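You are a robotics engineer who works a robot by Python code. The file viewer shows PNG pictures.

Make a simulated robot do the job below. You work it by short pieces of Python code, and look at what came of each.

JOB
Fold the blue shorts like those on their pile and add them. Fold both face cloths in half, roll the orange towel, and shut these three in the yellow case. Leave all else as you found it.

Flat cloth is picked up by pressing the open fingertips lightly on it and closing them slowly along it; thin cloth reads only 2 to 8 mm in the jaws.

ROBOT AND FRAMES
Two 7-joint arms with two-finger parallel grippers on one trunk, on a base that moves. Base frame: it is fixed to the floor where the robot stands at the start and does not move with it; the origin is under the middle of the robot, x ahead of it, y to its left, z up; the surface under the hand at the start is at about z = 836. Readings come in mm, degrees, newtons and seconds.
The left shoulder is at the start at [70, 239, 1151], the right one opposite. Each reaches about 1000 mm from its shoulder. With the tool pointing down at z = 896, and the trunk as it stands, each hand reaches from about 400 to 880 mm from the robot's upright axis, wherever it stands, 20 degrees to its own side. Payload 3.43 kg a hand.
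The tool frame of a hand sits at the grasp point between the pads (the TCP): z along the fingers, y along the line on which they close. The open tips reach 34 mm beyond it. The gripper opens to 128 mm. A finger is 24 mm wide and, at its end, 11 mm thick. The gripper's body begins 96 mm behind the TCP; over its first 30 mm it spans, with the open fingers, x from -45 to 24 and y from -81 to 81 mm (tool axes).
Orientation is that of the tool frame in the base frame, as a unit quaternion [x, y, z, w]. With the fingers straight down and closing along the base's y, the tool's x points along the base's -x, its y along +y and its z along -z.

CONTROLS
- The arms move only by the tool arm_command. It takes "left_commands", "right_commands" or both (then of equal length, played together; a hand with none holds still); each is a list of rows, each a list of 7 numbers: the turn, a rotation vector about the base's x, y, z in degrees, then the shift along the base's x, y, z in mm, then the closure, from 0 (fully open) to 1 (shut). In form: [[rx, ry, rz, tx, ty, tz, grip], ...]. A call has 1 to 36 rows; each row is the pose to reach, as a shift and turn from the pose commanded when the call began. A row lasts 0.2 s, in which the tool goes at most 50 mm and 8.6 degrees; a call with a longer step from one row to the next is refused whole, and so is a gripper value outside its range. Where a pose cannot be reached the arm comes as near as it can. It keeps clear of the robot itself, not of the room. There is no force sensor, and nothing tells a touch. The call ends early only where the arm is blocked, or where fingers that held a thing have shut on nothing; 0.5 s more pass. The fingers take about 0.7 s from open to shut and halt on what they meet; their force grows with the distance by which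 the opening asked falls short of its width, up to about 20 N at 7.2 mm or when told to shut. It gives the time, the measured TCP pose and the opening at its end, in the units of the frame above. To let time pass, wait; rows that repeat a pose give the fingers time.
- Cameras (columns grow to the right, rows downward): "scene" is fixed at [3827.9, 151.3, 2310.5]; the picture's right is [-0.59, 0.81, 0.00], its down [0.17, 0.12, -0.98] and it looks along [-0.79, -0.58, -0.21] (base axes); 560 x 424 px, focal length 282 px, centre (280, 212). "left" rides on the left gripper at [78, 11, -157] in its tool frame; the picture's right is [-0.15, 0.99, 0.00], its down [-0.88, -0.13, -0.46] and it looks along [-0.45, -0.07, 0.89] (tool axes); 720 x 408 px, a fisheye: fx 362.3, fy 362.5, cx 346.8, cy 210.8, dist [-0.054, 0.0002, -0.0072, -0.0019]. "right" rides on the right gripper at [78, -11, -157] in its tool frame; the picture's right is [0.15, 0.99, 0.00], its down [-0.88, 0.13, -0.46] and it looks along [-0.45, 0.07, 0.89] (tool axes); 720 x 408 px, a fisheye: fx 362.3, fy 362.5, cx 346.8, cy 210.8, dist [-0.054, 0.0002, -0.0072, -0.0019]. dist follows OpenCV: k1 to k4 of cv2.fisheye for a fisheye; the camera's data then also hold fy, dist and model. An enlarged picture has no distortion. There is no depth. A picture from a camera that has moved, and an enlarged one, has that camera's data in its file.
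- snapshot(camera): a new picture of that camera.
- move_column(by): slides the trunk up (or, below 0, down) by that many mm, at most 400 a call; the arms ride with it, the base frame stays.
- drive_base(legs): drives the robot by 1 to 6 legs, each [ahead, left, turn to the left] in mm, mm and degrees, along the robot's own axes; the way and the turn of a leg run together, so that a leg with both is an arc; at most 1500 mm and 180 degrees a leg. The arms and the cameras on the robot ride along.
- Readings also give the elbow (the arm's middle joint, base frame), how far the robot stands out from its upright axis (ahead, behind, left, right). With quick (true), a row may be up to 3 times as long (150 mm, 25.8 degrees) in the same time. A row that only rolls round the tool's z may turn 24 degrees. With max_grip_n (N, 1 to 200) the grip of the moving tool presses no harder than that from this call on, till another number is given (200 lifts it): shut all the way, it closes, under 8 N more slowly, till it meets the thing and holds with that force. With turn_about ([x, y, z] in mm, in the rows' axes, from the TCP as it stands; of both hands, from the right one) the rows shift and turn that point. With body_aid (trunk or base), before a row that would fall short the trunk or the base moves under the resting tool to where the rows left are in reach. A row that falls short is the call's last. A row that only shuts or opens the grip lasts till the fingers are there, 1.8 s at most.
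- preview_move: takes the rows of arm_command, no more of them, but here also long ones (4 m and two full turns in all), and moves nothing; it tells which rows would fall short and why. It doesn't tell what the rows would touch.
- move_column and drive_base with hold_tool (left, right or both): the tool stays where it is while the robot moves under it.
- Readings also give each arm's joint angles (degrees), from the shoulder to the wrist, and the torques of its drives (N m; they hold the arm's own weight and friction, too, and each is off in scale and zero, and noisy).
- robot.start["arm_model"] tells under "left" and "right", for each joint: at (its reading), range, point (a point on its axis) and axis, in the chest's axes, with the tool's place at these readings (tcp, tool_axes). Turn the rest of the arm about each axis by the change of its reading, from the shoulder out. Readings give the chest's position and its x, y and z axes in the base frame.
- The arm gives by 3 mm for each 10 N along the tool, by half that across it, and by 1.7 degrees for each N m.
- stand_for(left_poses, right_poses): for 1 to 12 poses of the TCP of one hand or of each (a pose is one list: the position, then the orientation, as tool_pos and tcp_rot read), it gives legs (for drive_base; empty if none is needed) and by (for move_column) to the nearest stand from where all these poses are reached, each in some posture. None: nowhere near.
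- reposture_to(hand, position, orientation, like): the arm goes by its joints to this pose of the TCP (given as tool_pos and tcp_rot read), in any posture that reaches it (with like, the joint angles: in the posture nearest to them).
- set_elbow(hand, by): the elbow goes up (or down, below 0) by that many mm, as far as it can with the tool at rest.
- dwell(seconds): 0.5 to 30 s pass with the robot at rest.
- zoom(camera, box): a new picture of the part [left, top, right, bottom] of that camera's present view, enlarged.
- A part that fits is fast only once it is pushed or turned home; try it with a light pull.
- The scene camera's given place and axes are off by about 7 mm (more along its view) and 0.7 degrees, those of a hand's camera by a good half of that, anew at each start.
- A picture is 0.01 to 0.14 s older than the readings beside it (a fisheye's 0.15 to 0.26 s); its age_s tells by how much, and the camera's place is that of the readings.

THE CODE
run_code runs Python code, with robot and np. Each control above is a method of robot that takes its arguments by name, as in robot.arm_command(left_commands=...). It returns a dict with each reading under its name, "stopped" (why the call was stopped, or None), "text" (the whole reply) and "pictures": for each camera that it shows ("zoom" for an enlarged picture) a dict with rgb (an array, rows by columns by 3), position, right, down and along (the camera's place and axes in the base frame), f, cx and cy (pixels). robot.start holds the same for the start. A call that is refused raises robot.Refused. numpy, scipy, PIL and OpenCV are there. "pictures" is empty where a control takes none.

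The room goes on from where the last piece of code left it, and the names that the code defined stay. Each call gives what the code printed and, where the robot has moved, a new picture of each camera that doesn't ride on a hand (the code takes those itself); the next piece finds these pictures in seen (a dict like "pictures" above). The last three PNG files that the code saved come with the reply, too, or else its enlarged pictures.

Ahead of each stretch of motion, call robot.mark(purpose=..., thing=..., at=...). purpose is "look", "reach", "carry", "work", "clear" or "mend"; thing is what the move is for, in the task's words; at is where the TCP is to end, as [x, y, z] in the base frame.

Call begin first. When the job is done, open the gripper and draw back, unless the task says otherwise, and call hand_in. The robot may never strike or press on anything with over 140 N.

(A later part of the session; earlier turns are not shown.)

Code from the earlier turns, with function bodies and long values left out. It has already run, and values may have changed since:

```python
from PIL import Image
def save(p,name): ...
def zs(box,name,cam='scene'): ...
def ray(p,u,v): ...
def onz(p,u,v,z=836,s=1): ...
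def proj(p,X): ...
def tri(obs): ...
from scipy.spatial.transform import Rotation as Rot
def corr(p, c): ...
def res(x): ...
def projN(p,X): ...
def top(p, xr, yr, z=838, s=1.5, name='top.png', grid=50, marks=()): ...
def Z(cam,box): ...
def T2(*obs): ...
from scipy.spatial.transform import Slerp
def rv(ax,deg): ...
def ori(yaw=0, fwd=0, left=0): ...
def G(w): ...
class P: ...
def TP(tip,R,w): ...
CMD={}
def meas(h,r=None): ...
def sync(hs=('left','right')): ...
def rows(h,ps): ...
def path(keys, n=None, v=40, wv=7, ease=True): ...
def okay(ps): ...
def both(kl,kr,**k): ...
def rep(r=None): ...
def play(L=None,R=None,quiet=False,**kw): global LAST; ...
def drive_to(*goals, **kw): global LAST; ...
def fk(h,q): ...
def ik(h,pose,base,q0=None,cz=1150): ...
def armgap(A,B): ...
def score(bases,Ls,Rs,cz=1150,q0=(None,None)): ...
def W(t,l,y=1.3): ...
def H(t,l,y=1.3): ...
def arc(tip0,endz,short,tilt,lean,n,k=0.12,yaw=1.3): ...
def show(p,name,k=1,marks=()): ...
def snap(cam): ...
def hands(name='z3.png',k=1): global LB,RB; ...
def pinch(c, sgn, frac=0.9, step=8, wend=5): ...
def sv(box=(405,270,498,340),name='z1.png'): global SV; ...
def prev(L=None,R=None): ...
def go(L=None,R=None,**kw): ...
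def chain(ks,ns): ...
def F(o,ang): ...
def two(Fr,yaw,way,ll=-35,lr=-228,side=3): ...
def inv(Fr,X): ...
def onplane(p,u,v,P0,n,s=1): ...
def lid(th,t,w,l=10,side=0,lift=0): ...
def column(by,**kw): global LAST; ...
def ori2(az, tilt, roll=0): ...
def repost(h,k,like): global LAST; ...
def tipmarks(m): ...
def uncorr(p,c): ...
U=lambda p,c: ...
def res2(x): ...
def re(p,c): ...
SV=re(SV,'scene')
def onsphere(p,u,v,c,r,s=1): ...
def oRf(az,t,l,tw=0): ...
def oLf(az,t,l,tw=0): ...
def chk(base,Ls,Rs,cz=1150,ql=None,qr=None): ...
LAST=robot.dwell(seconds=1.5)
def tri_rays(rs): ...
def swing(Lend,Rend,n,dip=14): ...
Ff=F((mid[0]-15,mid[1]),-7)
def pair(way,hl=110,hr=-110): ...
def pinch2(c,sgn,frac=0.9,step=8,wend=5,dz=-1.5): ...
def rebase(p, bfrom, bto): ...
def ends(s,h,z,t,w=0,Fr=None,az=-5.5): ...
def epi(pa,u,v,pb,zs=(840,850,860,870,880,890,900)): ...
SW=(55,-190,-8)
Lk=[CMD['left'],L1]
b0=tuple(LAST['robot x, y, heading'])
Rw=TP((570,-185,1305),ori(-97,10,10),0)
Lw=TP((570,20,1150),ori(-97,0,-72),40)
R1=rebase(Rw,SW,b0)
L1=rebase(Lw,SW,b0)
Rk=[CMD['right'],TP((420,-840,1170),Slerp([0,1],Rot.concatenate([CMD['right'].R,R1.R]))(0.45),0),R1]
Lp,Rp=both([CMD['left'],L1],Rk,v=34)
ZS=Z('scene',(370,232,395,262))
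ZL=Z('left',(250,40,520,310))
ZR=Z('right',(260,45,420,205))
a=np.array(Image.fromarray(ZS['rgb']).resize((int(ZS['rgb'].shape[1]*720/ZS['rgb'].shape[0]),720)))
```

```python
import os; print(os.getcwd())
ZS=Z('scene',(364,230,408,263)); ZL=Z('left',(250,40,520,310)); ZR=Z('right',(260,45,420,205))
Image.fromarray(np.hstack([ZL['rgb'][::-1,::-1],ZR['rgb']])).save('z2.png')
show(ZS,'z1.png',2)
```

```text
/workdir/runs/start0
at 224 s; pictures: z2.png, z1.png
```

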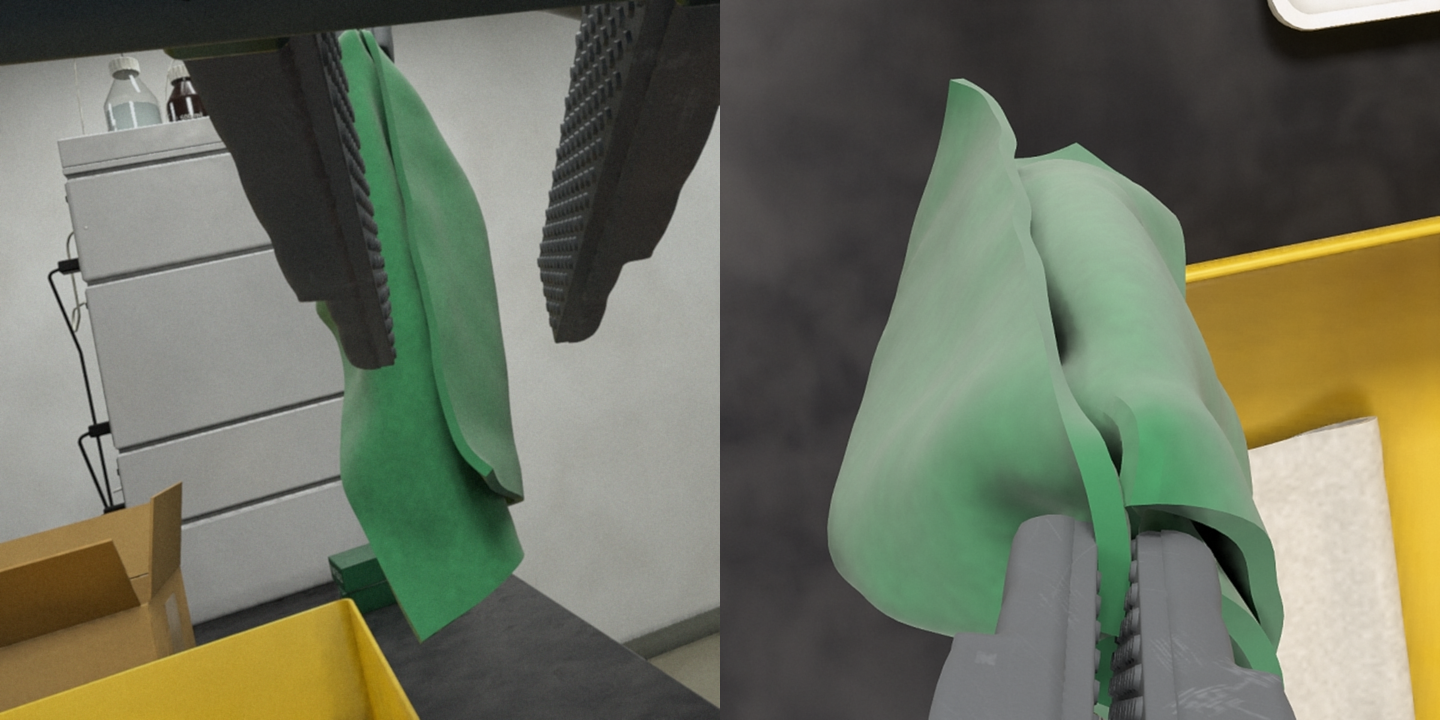

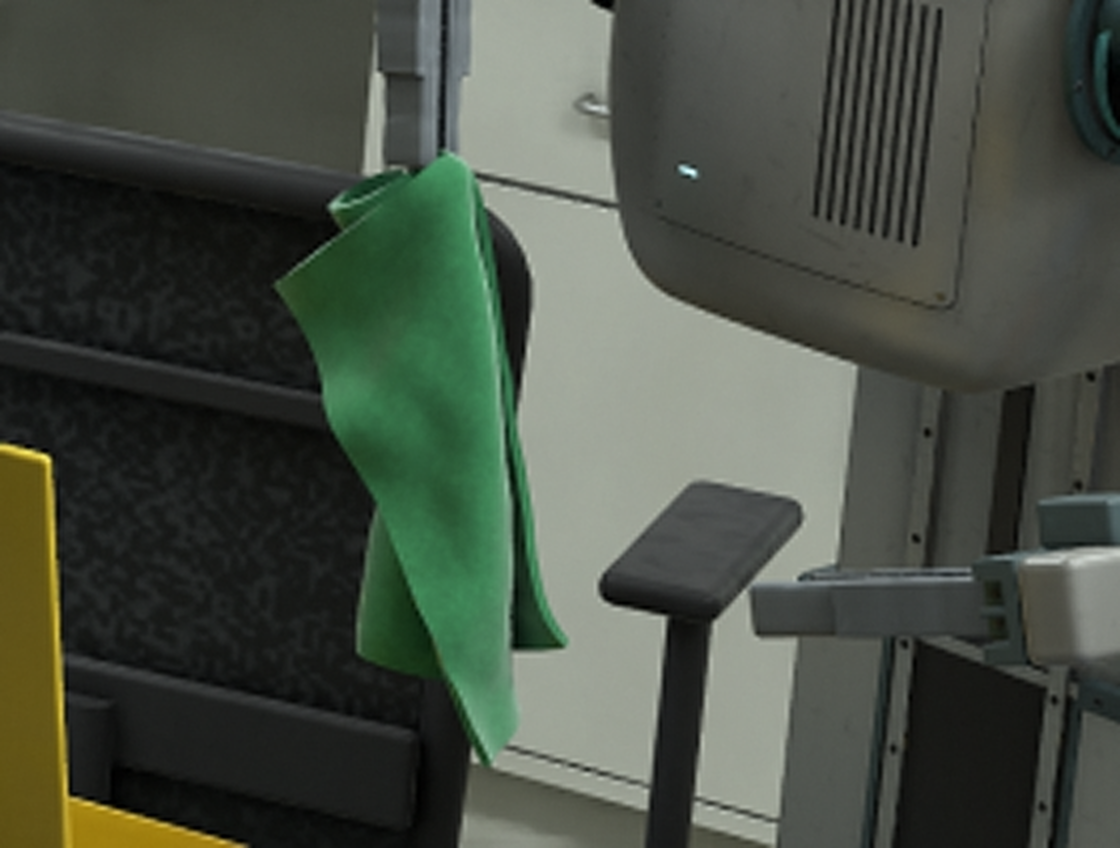

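```python
print(oRf(-7,0,0).as_matrix().round(2)); print(oRf(-7,10,30).as_matrix().round(2)); print(oLf(-7,10,-30).as_matrix().round(2))
print(Ff(0,0,0),Ff(100,0,0))
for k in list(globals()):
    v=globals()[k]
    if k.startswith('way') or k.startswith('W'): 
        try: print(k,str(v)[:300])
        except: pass
def oR2(az,t,l): return oRf(az,t,l)*Rot.from_euler('z',180,degrees=True)
for nm,fn in (('same as white',oRf),('camera inner',oR2)):
    print(nm)
    Fq=F((680,-30),-7)
    Ls=[TP(Fq(s,110,z),oLf(-7,t,-30),0) for s,z,t in [(-40,1100,10),(100,980,25),(0,860,10)]]
    Rs=[TP(Fq(s,-110,z),fn(-7,t,30),0) for s,z,t in [(-40,1100,10),(100,980,25),(0,860,10)]]
    chk(SW,Ls,Rs,cz=1175,qr=[110,10,-110,80,-60,70,140 if fn is oRf else -30])
```

```text
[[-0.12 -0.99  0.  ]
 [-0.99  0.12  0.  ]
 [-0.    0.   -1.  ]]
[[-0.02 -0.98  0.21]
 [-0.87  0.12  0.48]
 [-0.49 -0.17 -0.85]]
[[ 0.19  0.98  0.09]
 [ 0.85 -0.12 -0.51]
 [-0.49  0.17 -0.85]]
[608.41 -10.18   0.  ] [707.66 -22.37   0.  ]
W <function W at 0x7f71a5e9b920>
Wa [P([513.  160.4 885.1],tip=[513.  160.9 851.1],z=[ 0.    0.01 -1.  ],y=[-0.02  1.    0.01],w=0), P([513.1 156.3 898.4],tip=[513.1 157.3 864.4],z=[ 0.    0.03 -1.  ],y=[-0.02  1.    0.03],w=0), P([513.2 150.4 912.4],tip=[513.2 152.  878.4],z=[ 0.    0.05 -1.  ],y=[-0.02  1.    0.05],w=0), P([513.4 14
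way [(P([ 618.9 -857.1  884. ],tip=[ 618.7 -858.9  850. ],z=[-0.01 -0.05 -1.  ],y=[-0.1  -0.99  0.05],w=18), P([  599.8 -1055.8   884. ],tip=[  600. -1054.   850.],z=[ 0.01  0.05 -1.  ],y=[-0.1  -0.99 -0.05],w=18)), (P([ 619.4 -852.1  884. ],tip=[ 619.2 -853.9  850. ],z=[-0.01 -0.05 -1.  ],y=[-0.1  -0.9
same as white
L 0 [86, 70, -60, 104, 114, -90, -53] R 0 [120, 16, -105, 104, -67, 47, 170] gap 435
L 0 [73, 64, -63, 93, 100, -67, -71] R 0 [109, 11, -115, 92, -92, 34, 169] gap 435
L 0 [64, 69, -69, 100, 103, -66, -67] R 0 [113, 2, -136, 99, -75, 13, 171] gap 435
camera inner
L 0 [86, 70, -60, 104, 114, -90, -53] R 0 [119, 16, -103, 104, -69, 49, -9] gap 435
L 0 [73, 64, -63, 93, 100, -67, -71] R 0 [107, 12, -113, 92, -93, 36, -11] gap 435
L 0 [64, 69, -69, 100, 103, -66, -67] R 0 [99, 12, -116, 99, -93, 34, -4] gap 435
at 224 s; pictures: none, as the robot has not moved
```

```python
robot.mark(purpose='carry',thing='green face cloth',at=[570,-185,1338])
drive_to((18,-415,-16),SW)
hands(); sv((402,232,462,277))
```

```text
legs [[-55.9, 216.2, 7.7], [-10.6, 228.0, 8.0]]
t 228.1 stopped None base [49.7, -195.1, -8.2]
  left tip [ 570.    13.1 1150.6] err [0. 0. 0.] 0.0 w 39.0 q [48, 84, -59, 112, 156, -53, -95] elb [282.0, 441.0, 1293.0]
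  right tip [ 569.3 -190.7 1305.7] err [0. 0. 0.] 0.0 w 3.8 q [125, 14, -95, 103, -64, 75, -2] elb [422.0, -564.0, 1571.0]
at 229 s; pictures: scene, z3.png, z1.png
```

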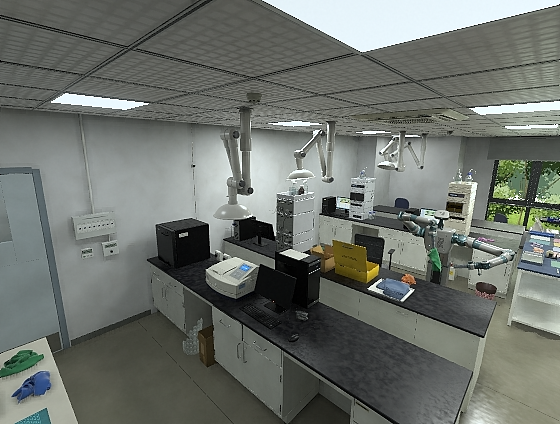

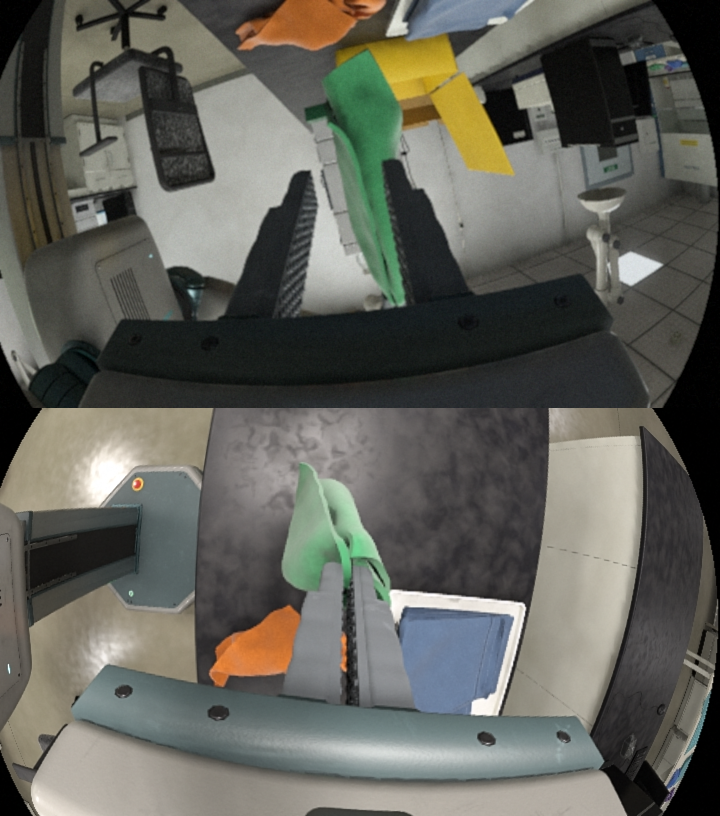

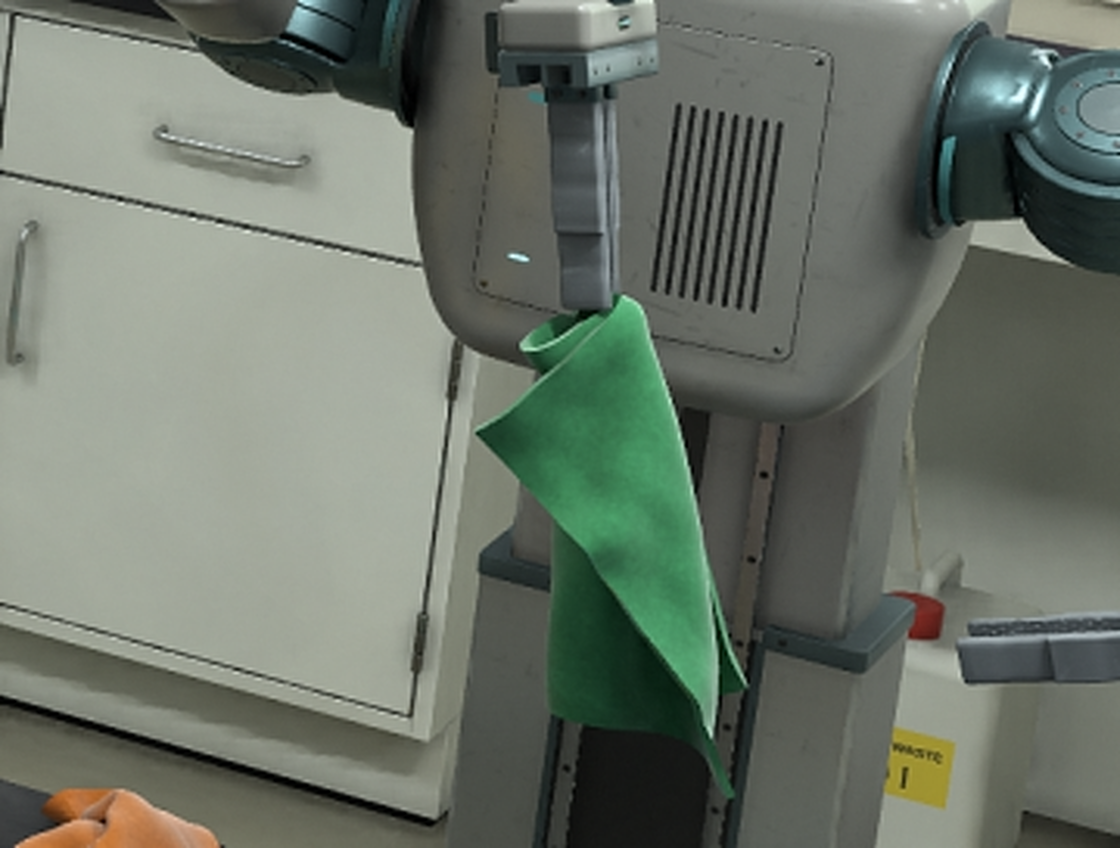

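```python
ZL=Z('left',(285,40,425,180)); ZR=Z('right',(260,45,400,185)); sv((415,250,455,280))
Image.fromarray(np.hstack([ZL['rgb'],ZR['rgb']])).save('z2.png')
```

```text
at 231 s; pictures: z1.png, z2.png
```

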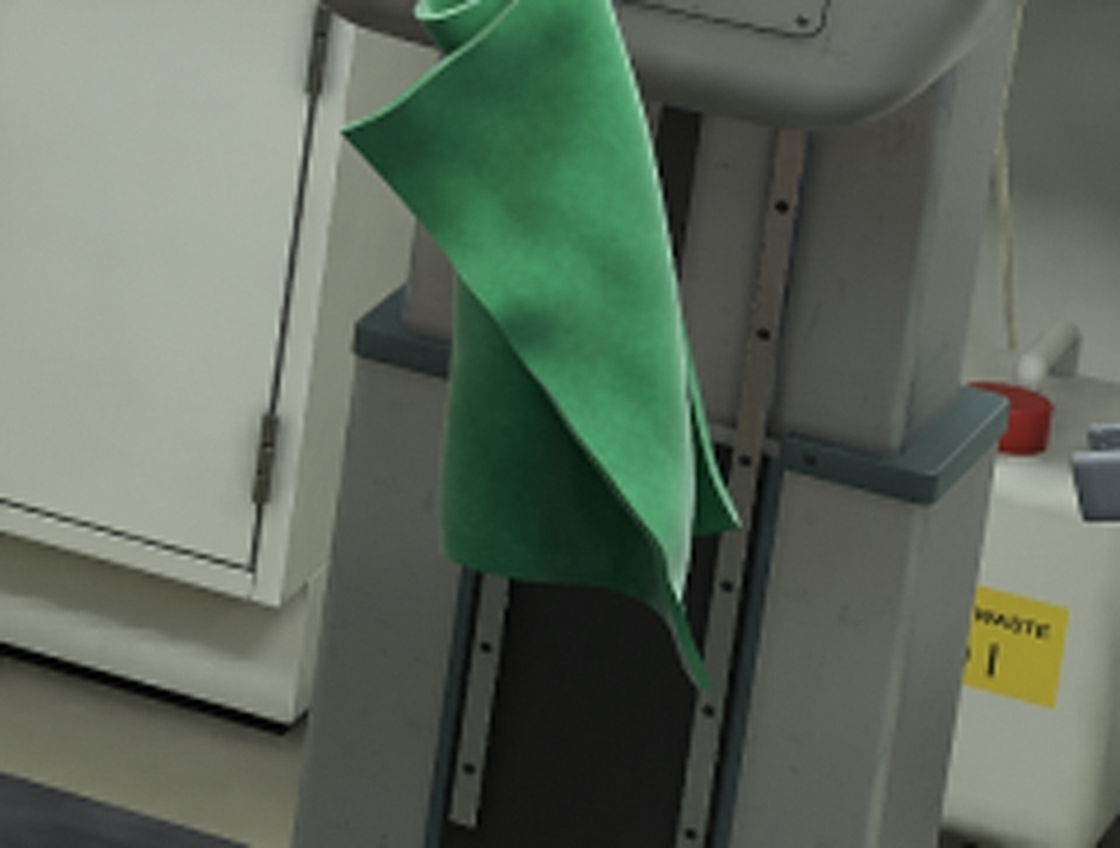

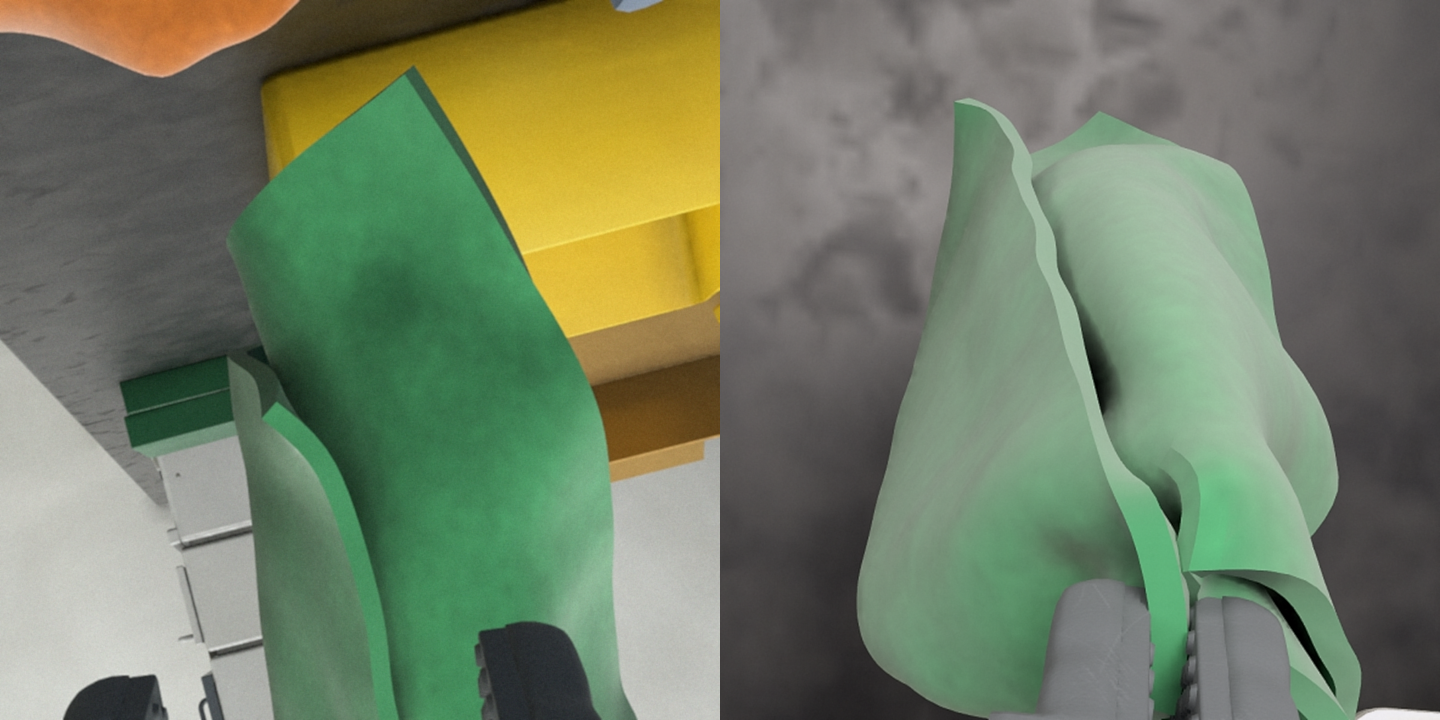

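```python
c4=tri([(ZL,270,412),(ZR,242,100)]); print('c4',c4, tri([(ZL,270,412),(ZR,242,100),(SV,738/2,524/2)]))
c3=tri([(ZL,412,68),(ZR,380,113)]); print('c3',c3, tri([(ZL,412,68),(ZR,380,113),(SV,706/2,690/2)]))
print(np.array(proj(SV,c4[0]))*2,np.array(proj(SV,c3[0]))*2)
# edge A: match by epipolar search
def curve_tri(pa,A,pb,B):
    B=np.array(B,float); t=np.linspace(0,len(B)-1,200); Bi=np.stack([np.interp(t,range(len(B)),B[:,i]) for i in (0,1)],1)
    out=[]
    for u,v in A:
        best=min((tri([(pa,u,v),(pb,b[0],b[1])]) for b in Bi),key=lambda r:r[1][0])
        out.append(best); print((u,v),best)
    return out
curve_tri(ZL,[(320,460),(350,530),(372,610),(384,700)],ZR,[(242,100),(275,115),(300,160),(318,210),(345,300),(375,400),(400,470),(435,540)]);
print('bottom edge',tri([(ZL,230,355),(SV,692/2,537/2)]))
```

```text
c4 (array([ 562.4,  -94.4, 1095.2]), [0.1, 0.1]) (array([ 562.1,  -93.9, 1096.4]), [1.2, 0.8, 1.4])
c3 (array([ 602.1,  -90.7, 1044.3]), [0.5, 0.5]) (array([ 602.1,  -91.5, 1044.6]), [0.8, 0.9, 1.1])
[733.65 529.83] [711.18 693.28]
(320, 460) (array([ 568.9,  -98.8, 1105.8]), [0.0, 0.0])
(350, 530) (array([ 570.8, -105.7, 1119.8]), [0.0, 0.0])
(372, 610) (array([ 571. , -110.5, 1136.1]), [0.0, 0.0])
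(384, 700) (array([ 568.9, -111.8, 1154.4]), [0.0, 0.0])
bottom edge (array([ 555.3, -107.9, 1083.3]), [2.5, 2.5])
at 231 s; pictures: none, as the robot has not moved
```

```python
def frameR(z,y):
    z=np.array(z,float); z/=np.linalg.norm(z); y=np.array(y,float); y-=z*(y@z); y/=np.linalg.norm(y)
    return Rot.from_matrix(np.stack([np.cross(y,z),y,z],1))
dL=np.array([-0.139,-0.99,-0.03]); dL/=np.linalg.norm(dL)
oL4=frameR(dL,[0.93,-0.128,-0.33]); print(oL4.as_matrix().round(2))
C4=np.array([562.4,-94.3,1095.5])
robot.mark(purpose='mend',thing='green face cloth',at=[566,-40,1096])
pre=TP(C4-dL*22,oL4,28)
Lp=path([CMD['left'],TP(C4-dL*60+[0,0,12],oL4,32),pre],v=24)
go(Lp,None)
ZL=Z('left',(265,60,445,240)); ZR=Z('right',(250,10,410,170)); sv((415,250,455,280))
Image.fromarray(np.hstack([ZL['rgb'],ZR['rgb']])).save('z2.png')
```

```text
[[-0.32  0.94 -0.14]
 [ 0.07 -0.12 -0.99]
 [-0.94 -0.33 -0.03]]
t 233.6 stopped None base [49.7, -195.1, -8.2]
  left tip [ 565.8  -71.4 1095.8] err [ 0.3  1.2 -0.3] 0.2 w 29.1 q [29, 64, -46, 105, 157, -58, -78] elb [328.0, 388.0, 1164.0]
  right tip [ 569.3 -189.4 1305.6] err [ 0.   1.3 -0.1] 0.0 w 3.8 q [124, 14, -95, 103, -64, 75, -2] elb [422.0, -563.0, 1571.0]
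at 234 s; pictures: scene, z1.png, z2.png
```

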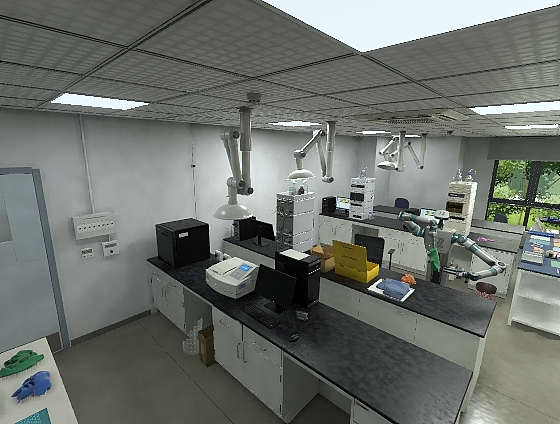

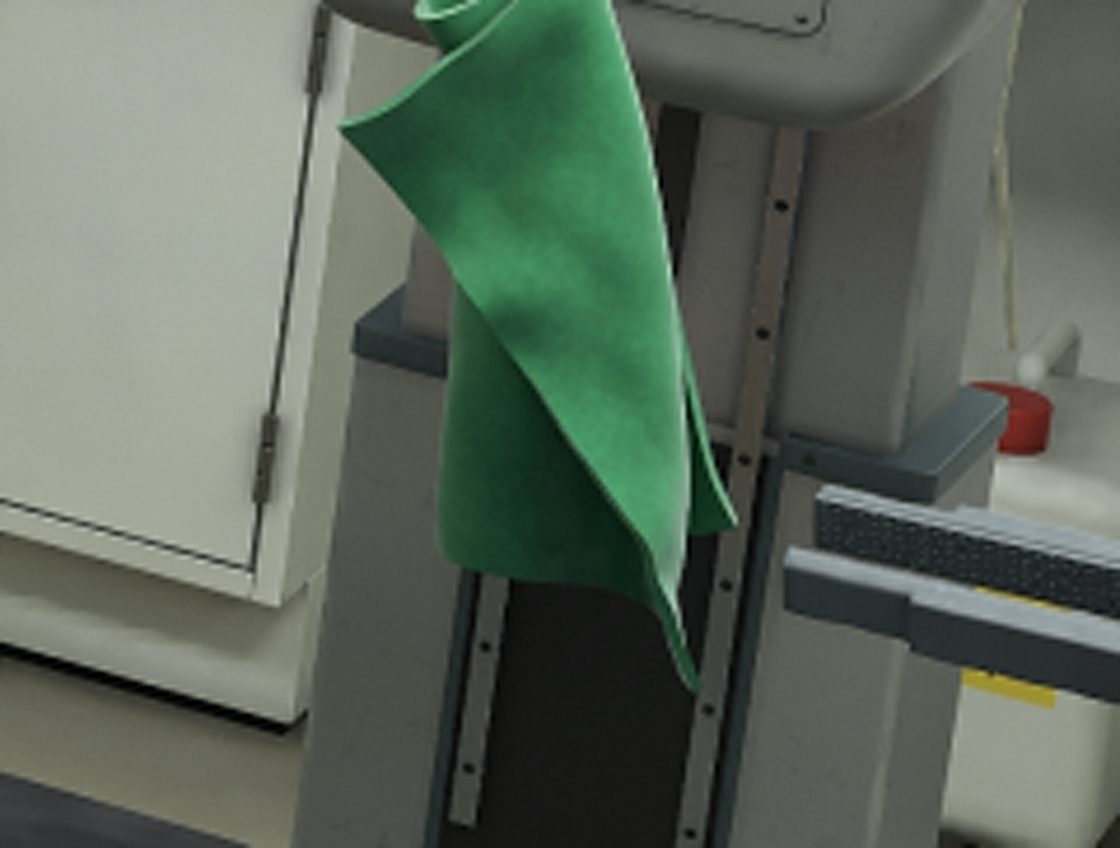

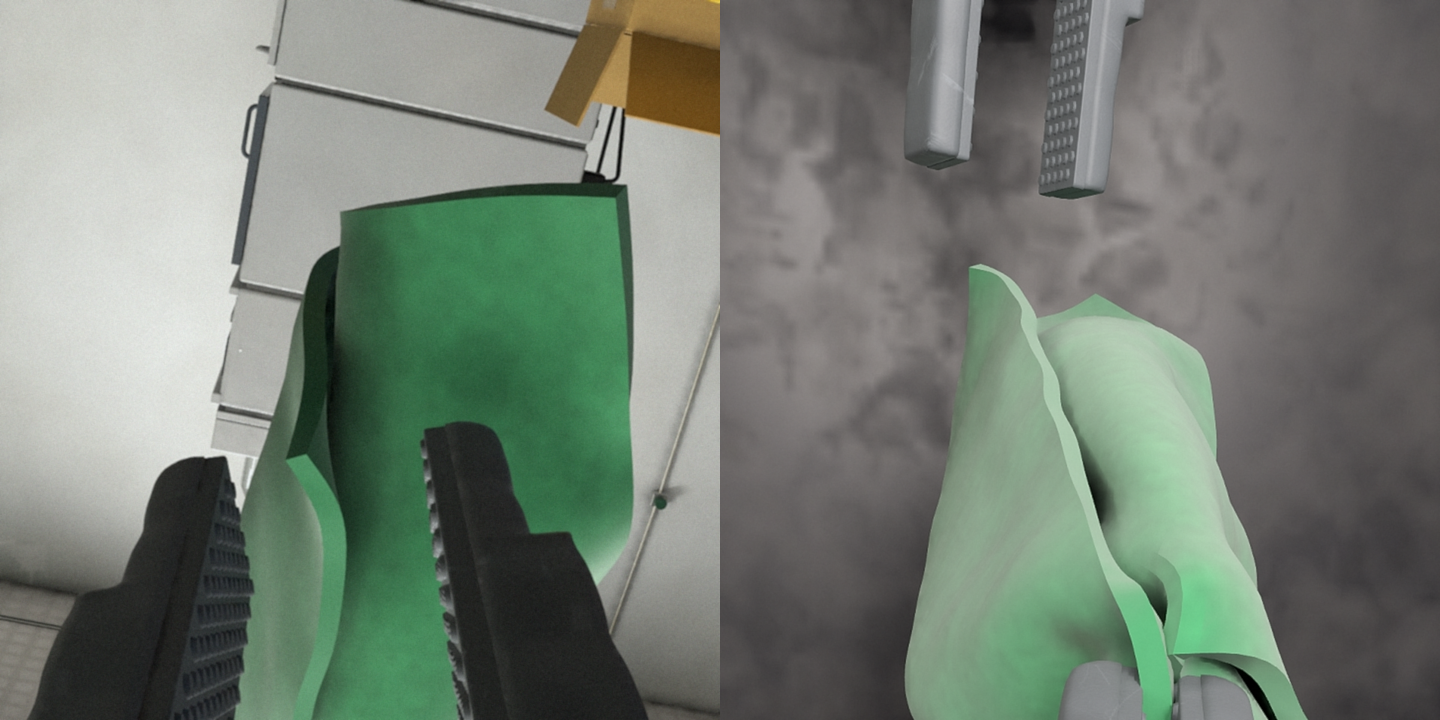

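```python
c4=tri([(ZL,296,457),(ZR,255,265)]); print(c4)
m=meas('left'); print(m.R.inv().apply(c4[0]-m.tip()).round(1))
print('ridge',[m.R.inv().apply(onz(ZR,u,v,1098)-m.tip()).round(0) for u,v in [(320,335),(345,320),(400,318)]])
yL=oL4.apply([0,1,0]); C4=c4[0]+[0,-1.2,0]
Lp=[TP(C4-dL*10-yL*3,oL4,28),TP(C4+dL*2-yL*5,oL4,28),TP(C4+dL*12-yL*8,oL4,28),TP(C4+dL*20-yL*12,oL4,27),TP(C4+dL*26-yL*13,oL4,20),TP(C4+dL*28-yL*10,oL4,10),TP(C4+dL*28-yL*8,oL4,0),TP(C4+dL*28-yL*8,oL4,0)]
go(Lp,None)
ZL=Z('left',(265,60,445,240)); ZR=Z('right',(250,10,410,170)); sv((415,250,455,280))
Image.fromarray(np.hstack([ZL['rgb'],ZR['rgb']])).save('z2.png')
```

```text
(array([ 557. ,  -92.7, 1095.3]), [1.6, 1.6])
[ 1.8 -5.4 22.4]
ridge [array([-8., 14., 38.]), array([-10.,  20.,  33.]), array([-16.,  35.,  30.])]
t 235.9 stopped None base [49.7, -195.1, -8.2]
  left tip [ 545.5 -120.  1097.3] err [-0.1  0.7  0.2] 0.4 w 3.2 q [24, 59, -40, 111, 148, -52, -69] elb [325.0, 368.0, 1126.0]
  right tip [ 569.1 -189.5 1305.7] err [-0.2  1.2  0. ] 0.0 w 3.8 q [125, 14, -95, 103, -64, 75, -2] elb [422.0, -563.0, 1571.0]
at 236 s; pictures: scene, z1.png, z2.png
```

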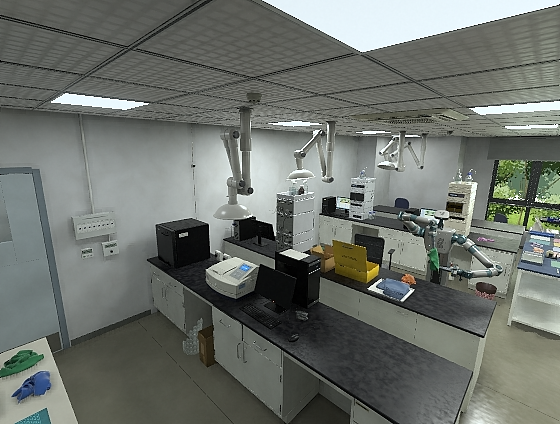

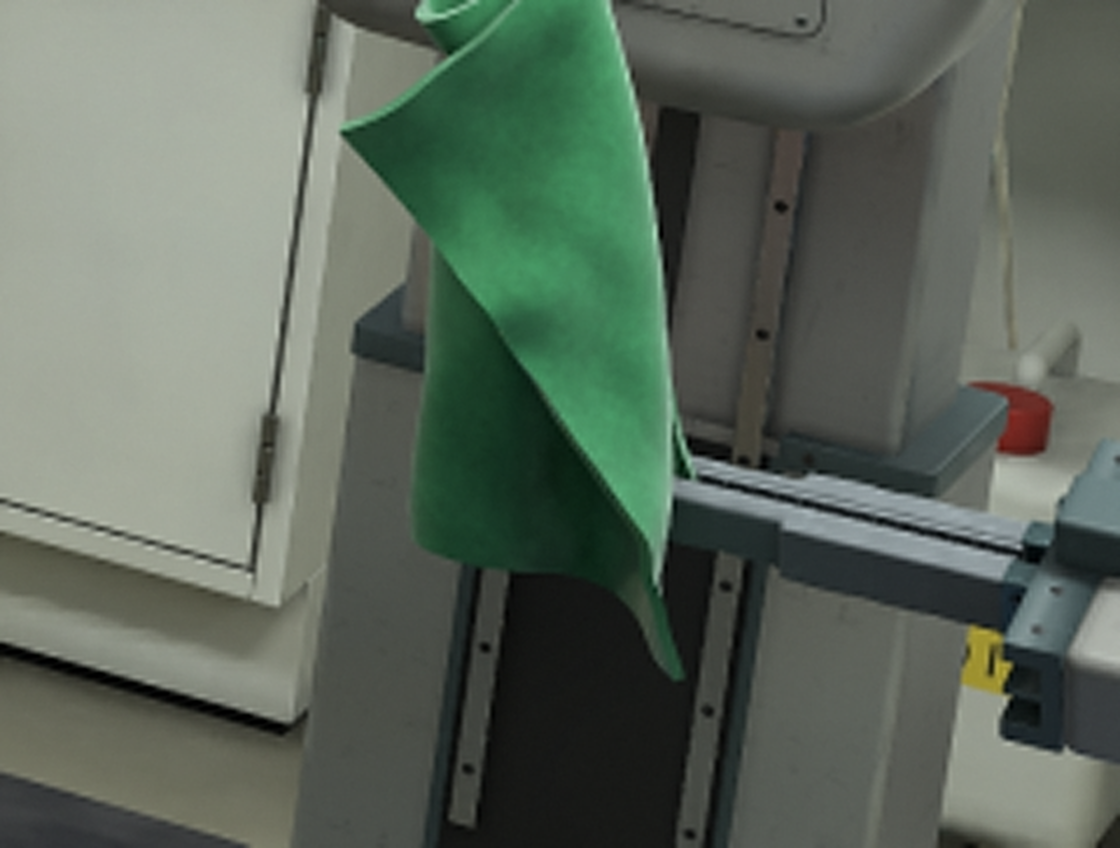

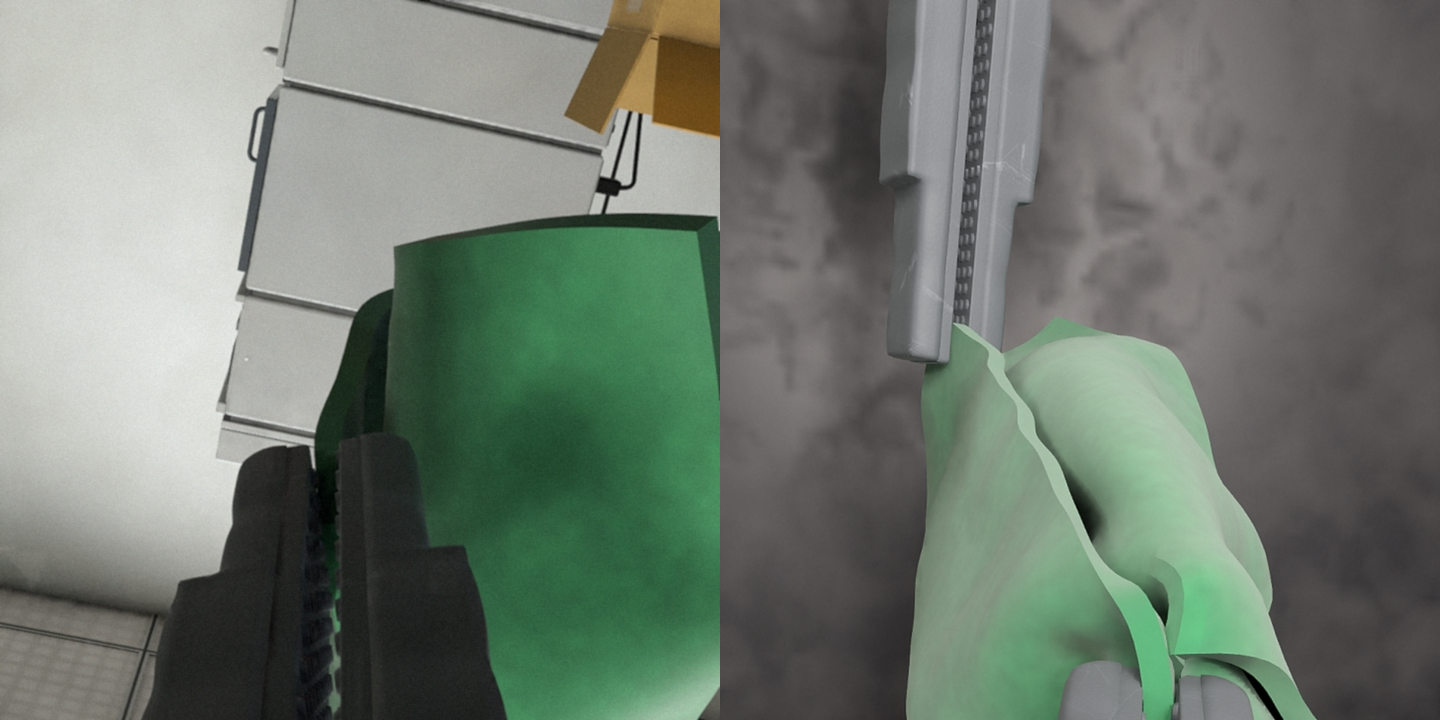

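```python
def swing2(Lend,Rend,n,dip=10):
    L0,R0=CMD['left'],CMD['right']
    m0=(L0.tip()+R0.tip())/2; m1=(Lend.tip()+Rend.tip())/2
    v0=L0.tip()-R0.tip(); v1=Lend.tip()-Rend.tip(); l0,l1=np.linalg.norm(v0),np.linalg.norm(v1)
    ax=np.cross(v0,v1); ax/=np.linalg.norm(ax); ang=np.arccos(v0@v1/l0/l1)
    sl=Slerp([0,1],Rot.concatenate([L0.R,Lend.R])); sr=Slerp([0,1],Rot.concatenate([R0.R,Rend.R]))
    Lp,Rp=[],[]
    for i in range(1,n+1):
        x=i/n; t=0.6*x+0.4*(1-np.cos(np.pi*x))/2
        v=Rot.from_rotvec(ax*ang*t).apply(v0/l0)*(l0+(l1-l0)*t-dip*np.sin(np.pi*t)); m=m0+(m1-m0)*t
        Lp.append(TP(m+v/2,sl(t),Lend.w)); Rp.append(TP(m-v/2,sr(t),Rend.w))
    return Lp,Rp
print(np.linalg.norm(CMD['left'].tip()-CMD['right'].tip()))
Fg=F((590,-90),-8)
Le=TP(Fg(0,104,1205),oLf(-8,5,-35),0); Re=TP(Fg(0,-104,1205),oR2(-8,5,35),0)
b0=tuple(LAST['robot x, y, heading'])
chk(b0,[Le,TP(Fg(0,30,1310),oLf(-8,8,-12),0)],[Re,TP(Fg(0,-28,1108),oR2(-8,0,80),0)],cz=1331)
robot.mark(purpose='work',thing='green face cloth',at=[604,32,1233])
Lp,Rp=swing2(Le,Re,10)
go(Lp,Rp)
hands(); sv((405,240,465,285))
```

```text
221.25245735434035
L 0 [64, 66, -41, 114, 112, -89, -43] R 0 [107, 28, -96, 116, -78, 50, -4] gap 455
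L 0 [93, 45, -52, 115, 106, -111, -16] R 0 [58, 31, -77, 110, -73, 22, -45] gap 479
t 239.2 stopped None base [49.7, -195.1, -8.2]
  left tip [ 604.6   14.1 1204.9] err [ 0.1  1.2 -0.1] 0.3 w 3.2 q [67, 67, -44, 114, 113, -87, -43] elb [390.0, 388.0, 1280.0]
  right tip [ 575.3 -191.8 1205.2] err [-0.3  1.2  0.2] 0.2 w 3.8 q [108, 28, -96, 117, -78, 50, -3] elb [433.0, -668.0, 1447.0]
at 240 s; pictures: scene, z3.png, z1.png
```

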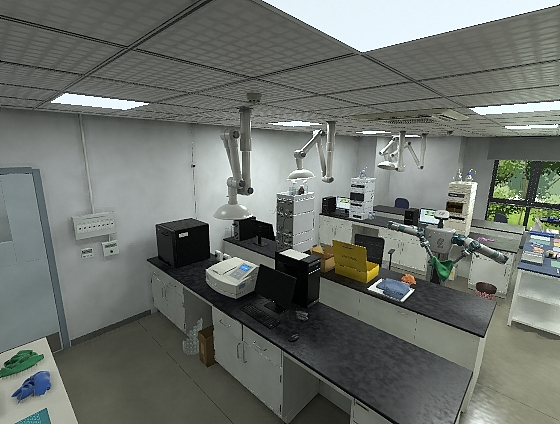

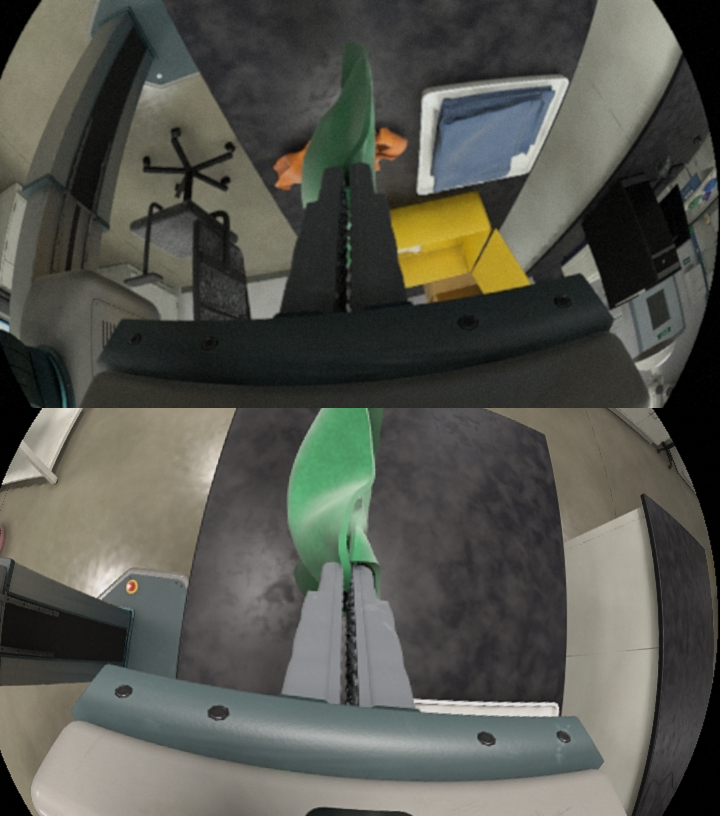

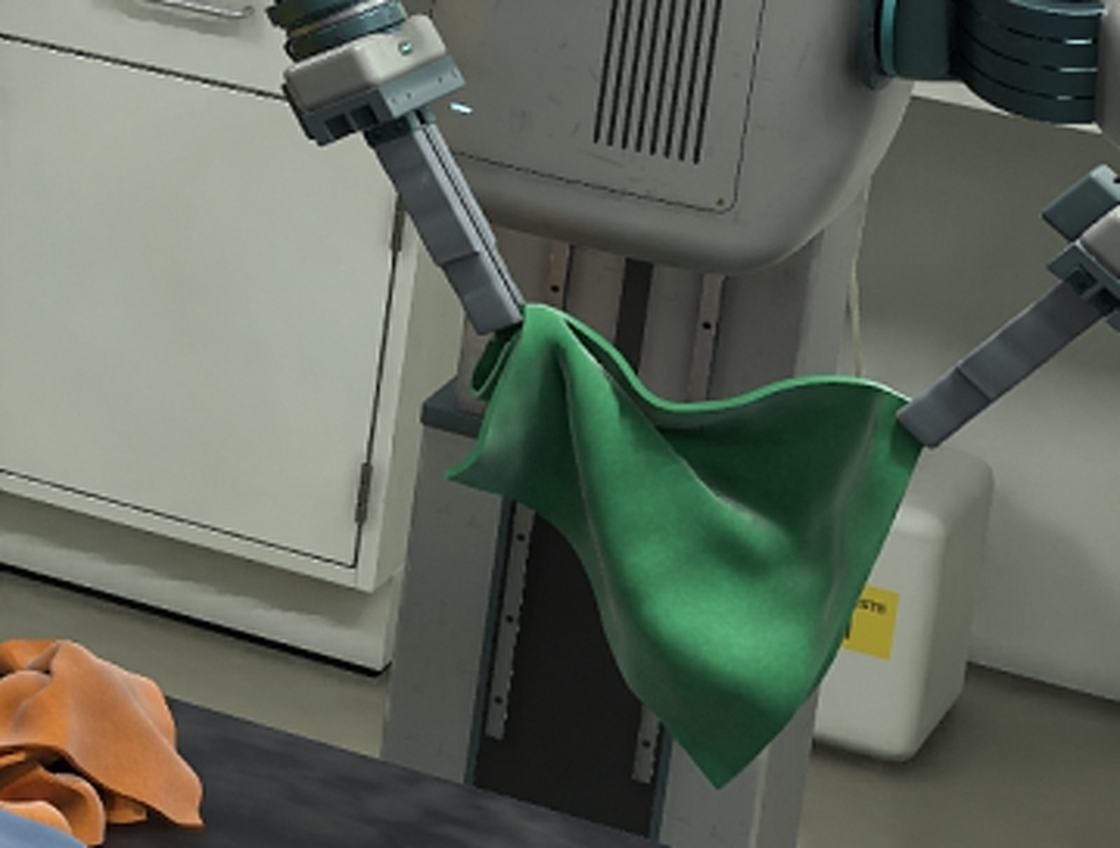

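```python
robot.mark(purpose='mend',thing='green face cloth',at=[582,-148,1112])
Le=TP(Fg(0,45,1305),oLf(-8,8,-12),0); Re=TP(Fg(-5,-28,1100),oR2(-8,0,82),0)
Lp,Rp=swing2(Le,Re,10)
Lp+= [Le]*3; Rp+=[Re,Re.sh(np.zeros(3),w=20),Re.sh(np.zeros(3),w=40)]
go(Lp,Rp)
hands(); sv((405,235,465,280))
```

```text
t 244.0 stopped None base [49.7, -195.2, -8.2]
  left tip [ 596.9  -44.2 1304.6] err [ 0.6  1.2 -0.4] 0.1 w 3.2 q [101, 50, -64, 115, 109, -104, -20] elb [484.0, 300.0, 1402.0]
  right tip [ 581.5 -115.8 1100. ] err [ 0.4  1.2 -0. ] 0.2 w 39.7 q [57, 31, -77, 110, -67, 20, -52] elb [380.0, -679.0, 1129.0]
at 245 s; pictures: scene, z3.png, z1.png
```

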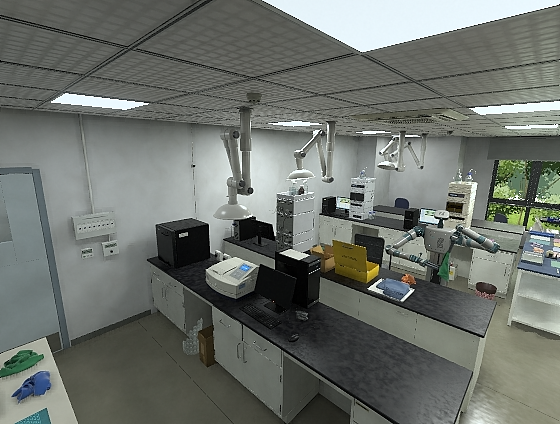

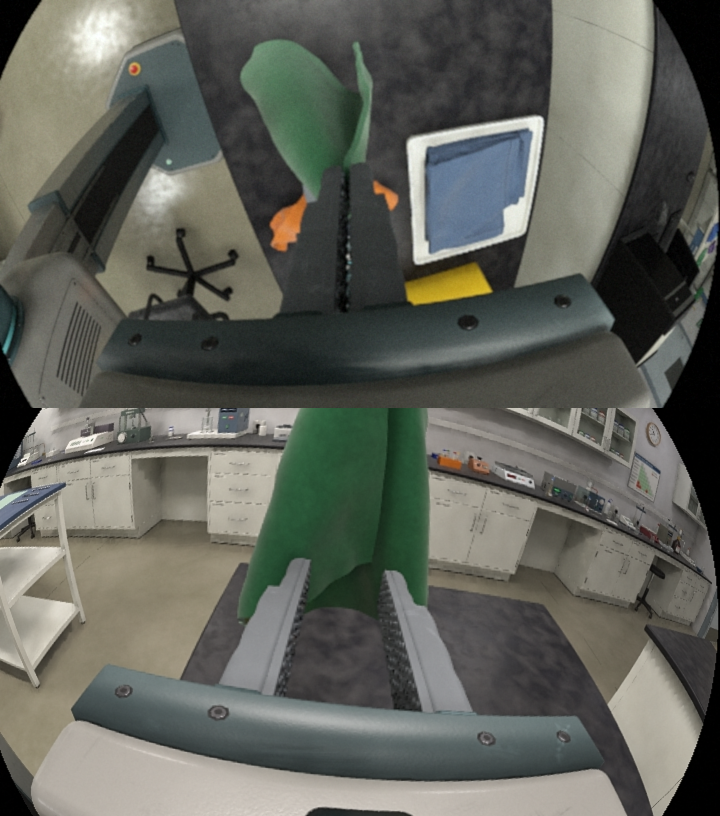

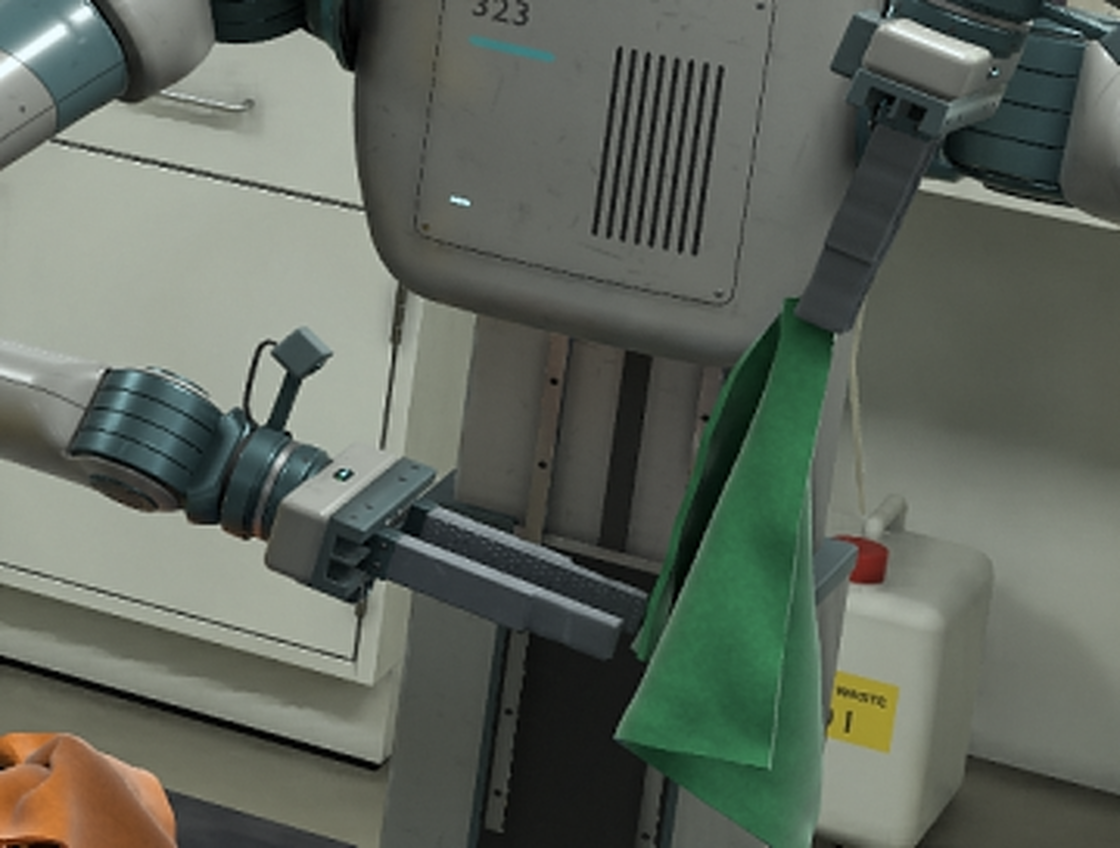

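```python
ZR=Z('right',(225,30,455,260)); ZL=Z('left',(225,20,425,220)); sv((420,250,464,283))
Image.fromarray(np.hstack([ZL['rgb'],ZR['rgb']])).save('z2.png')
```

```text
at 247 s; pictures: z1.png, z2.png
```

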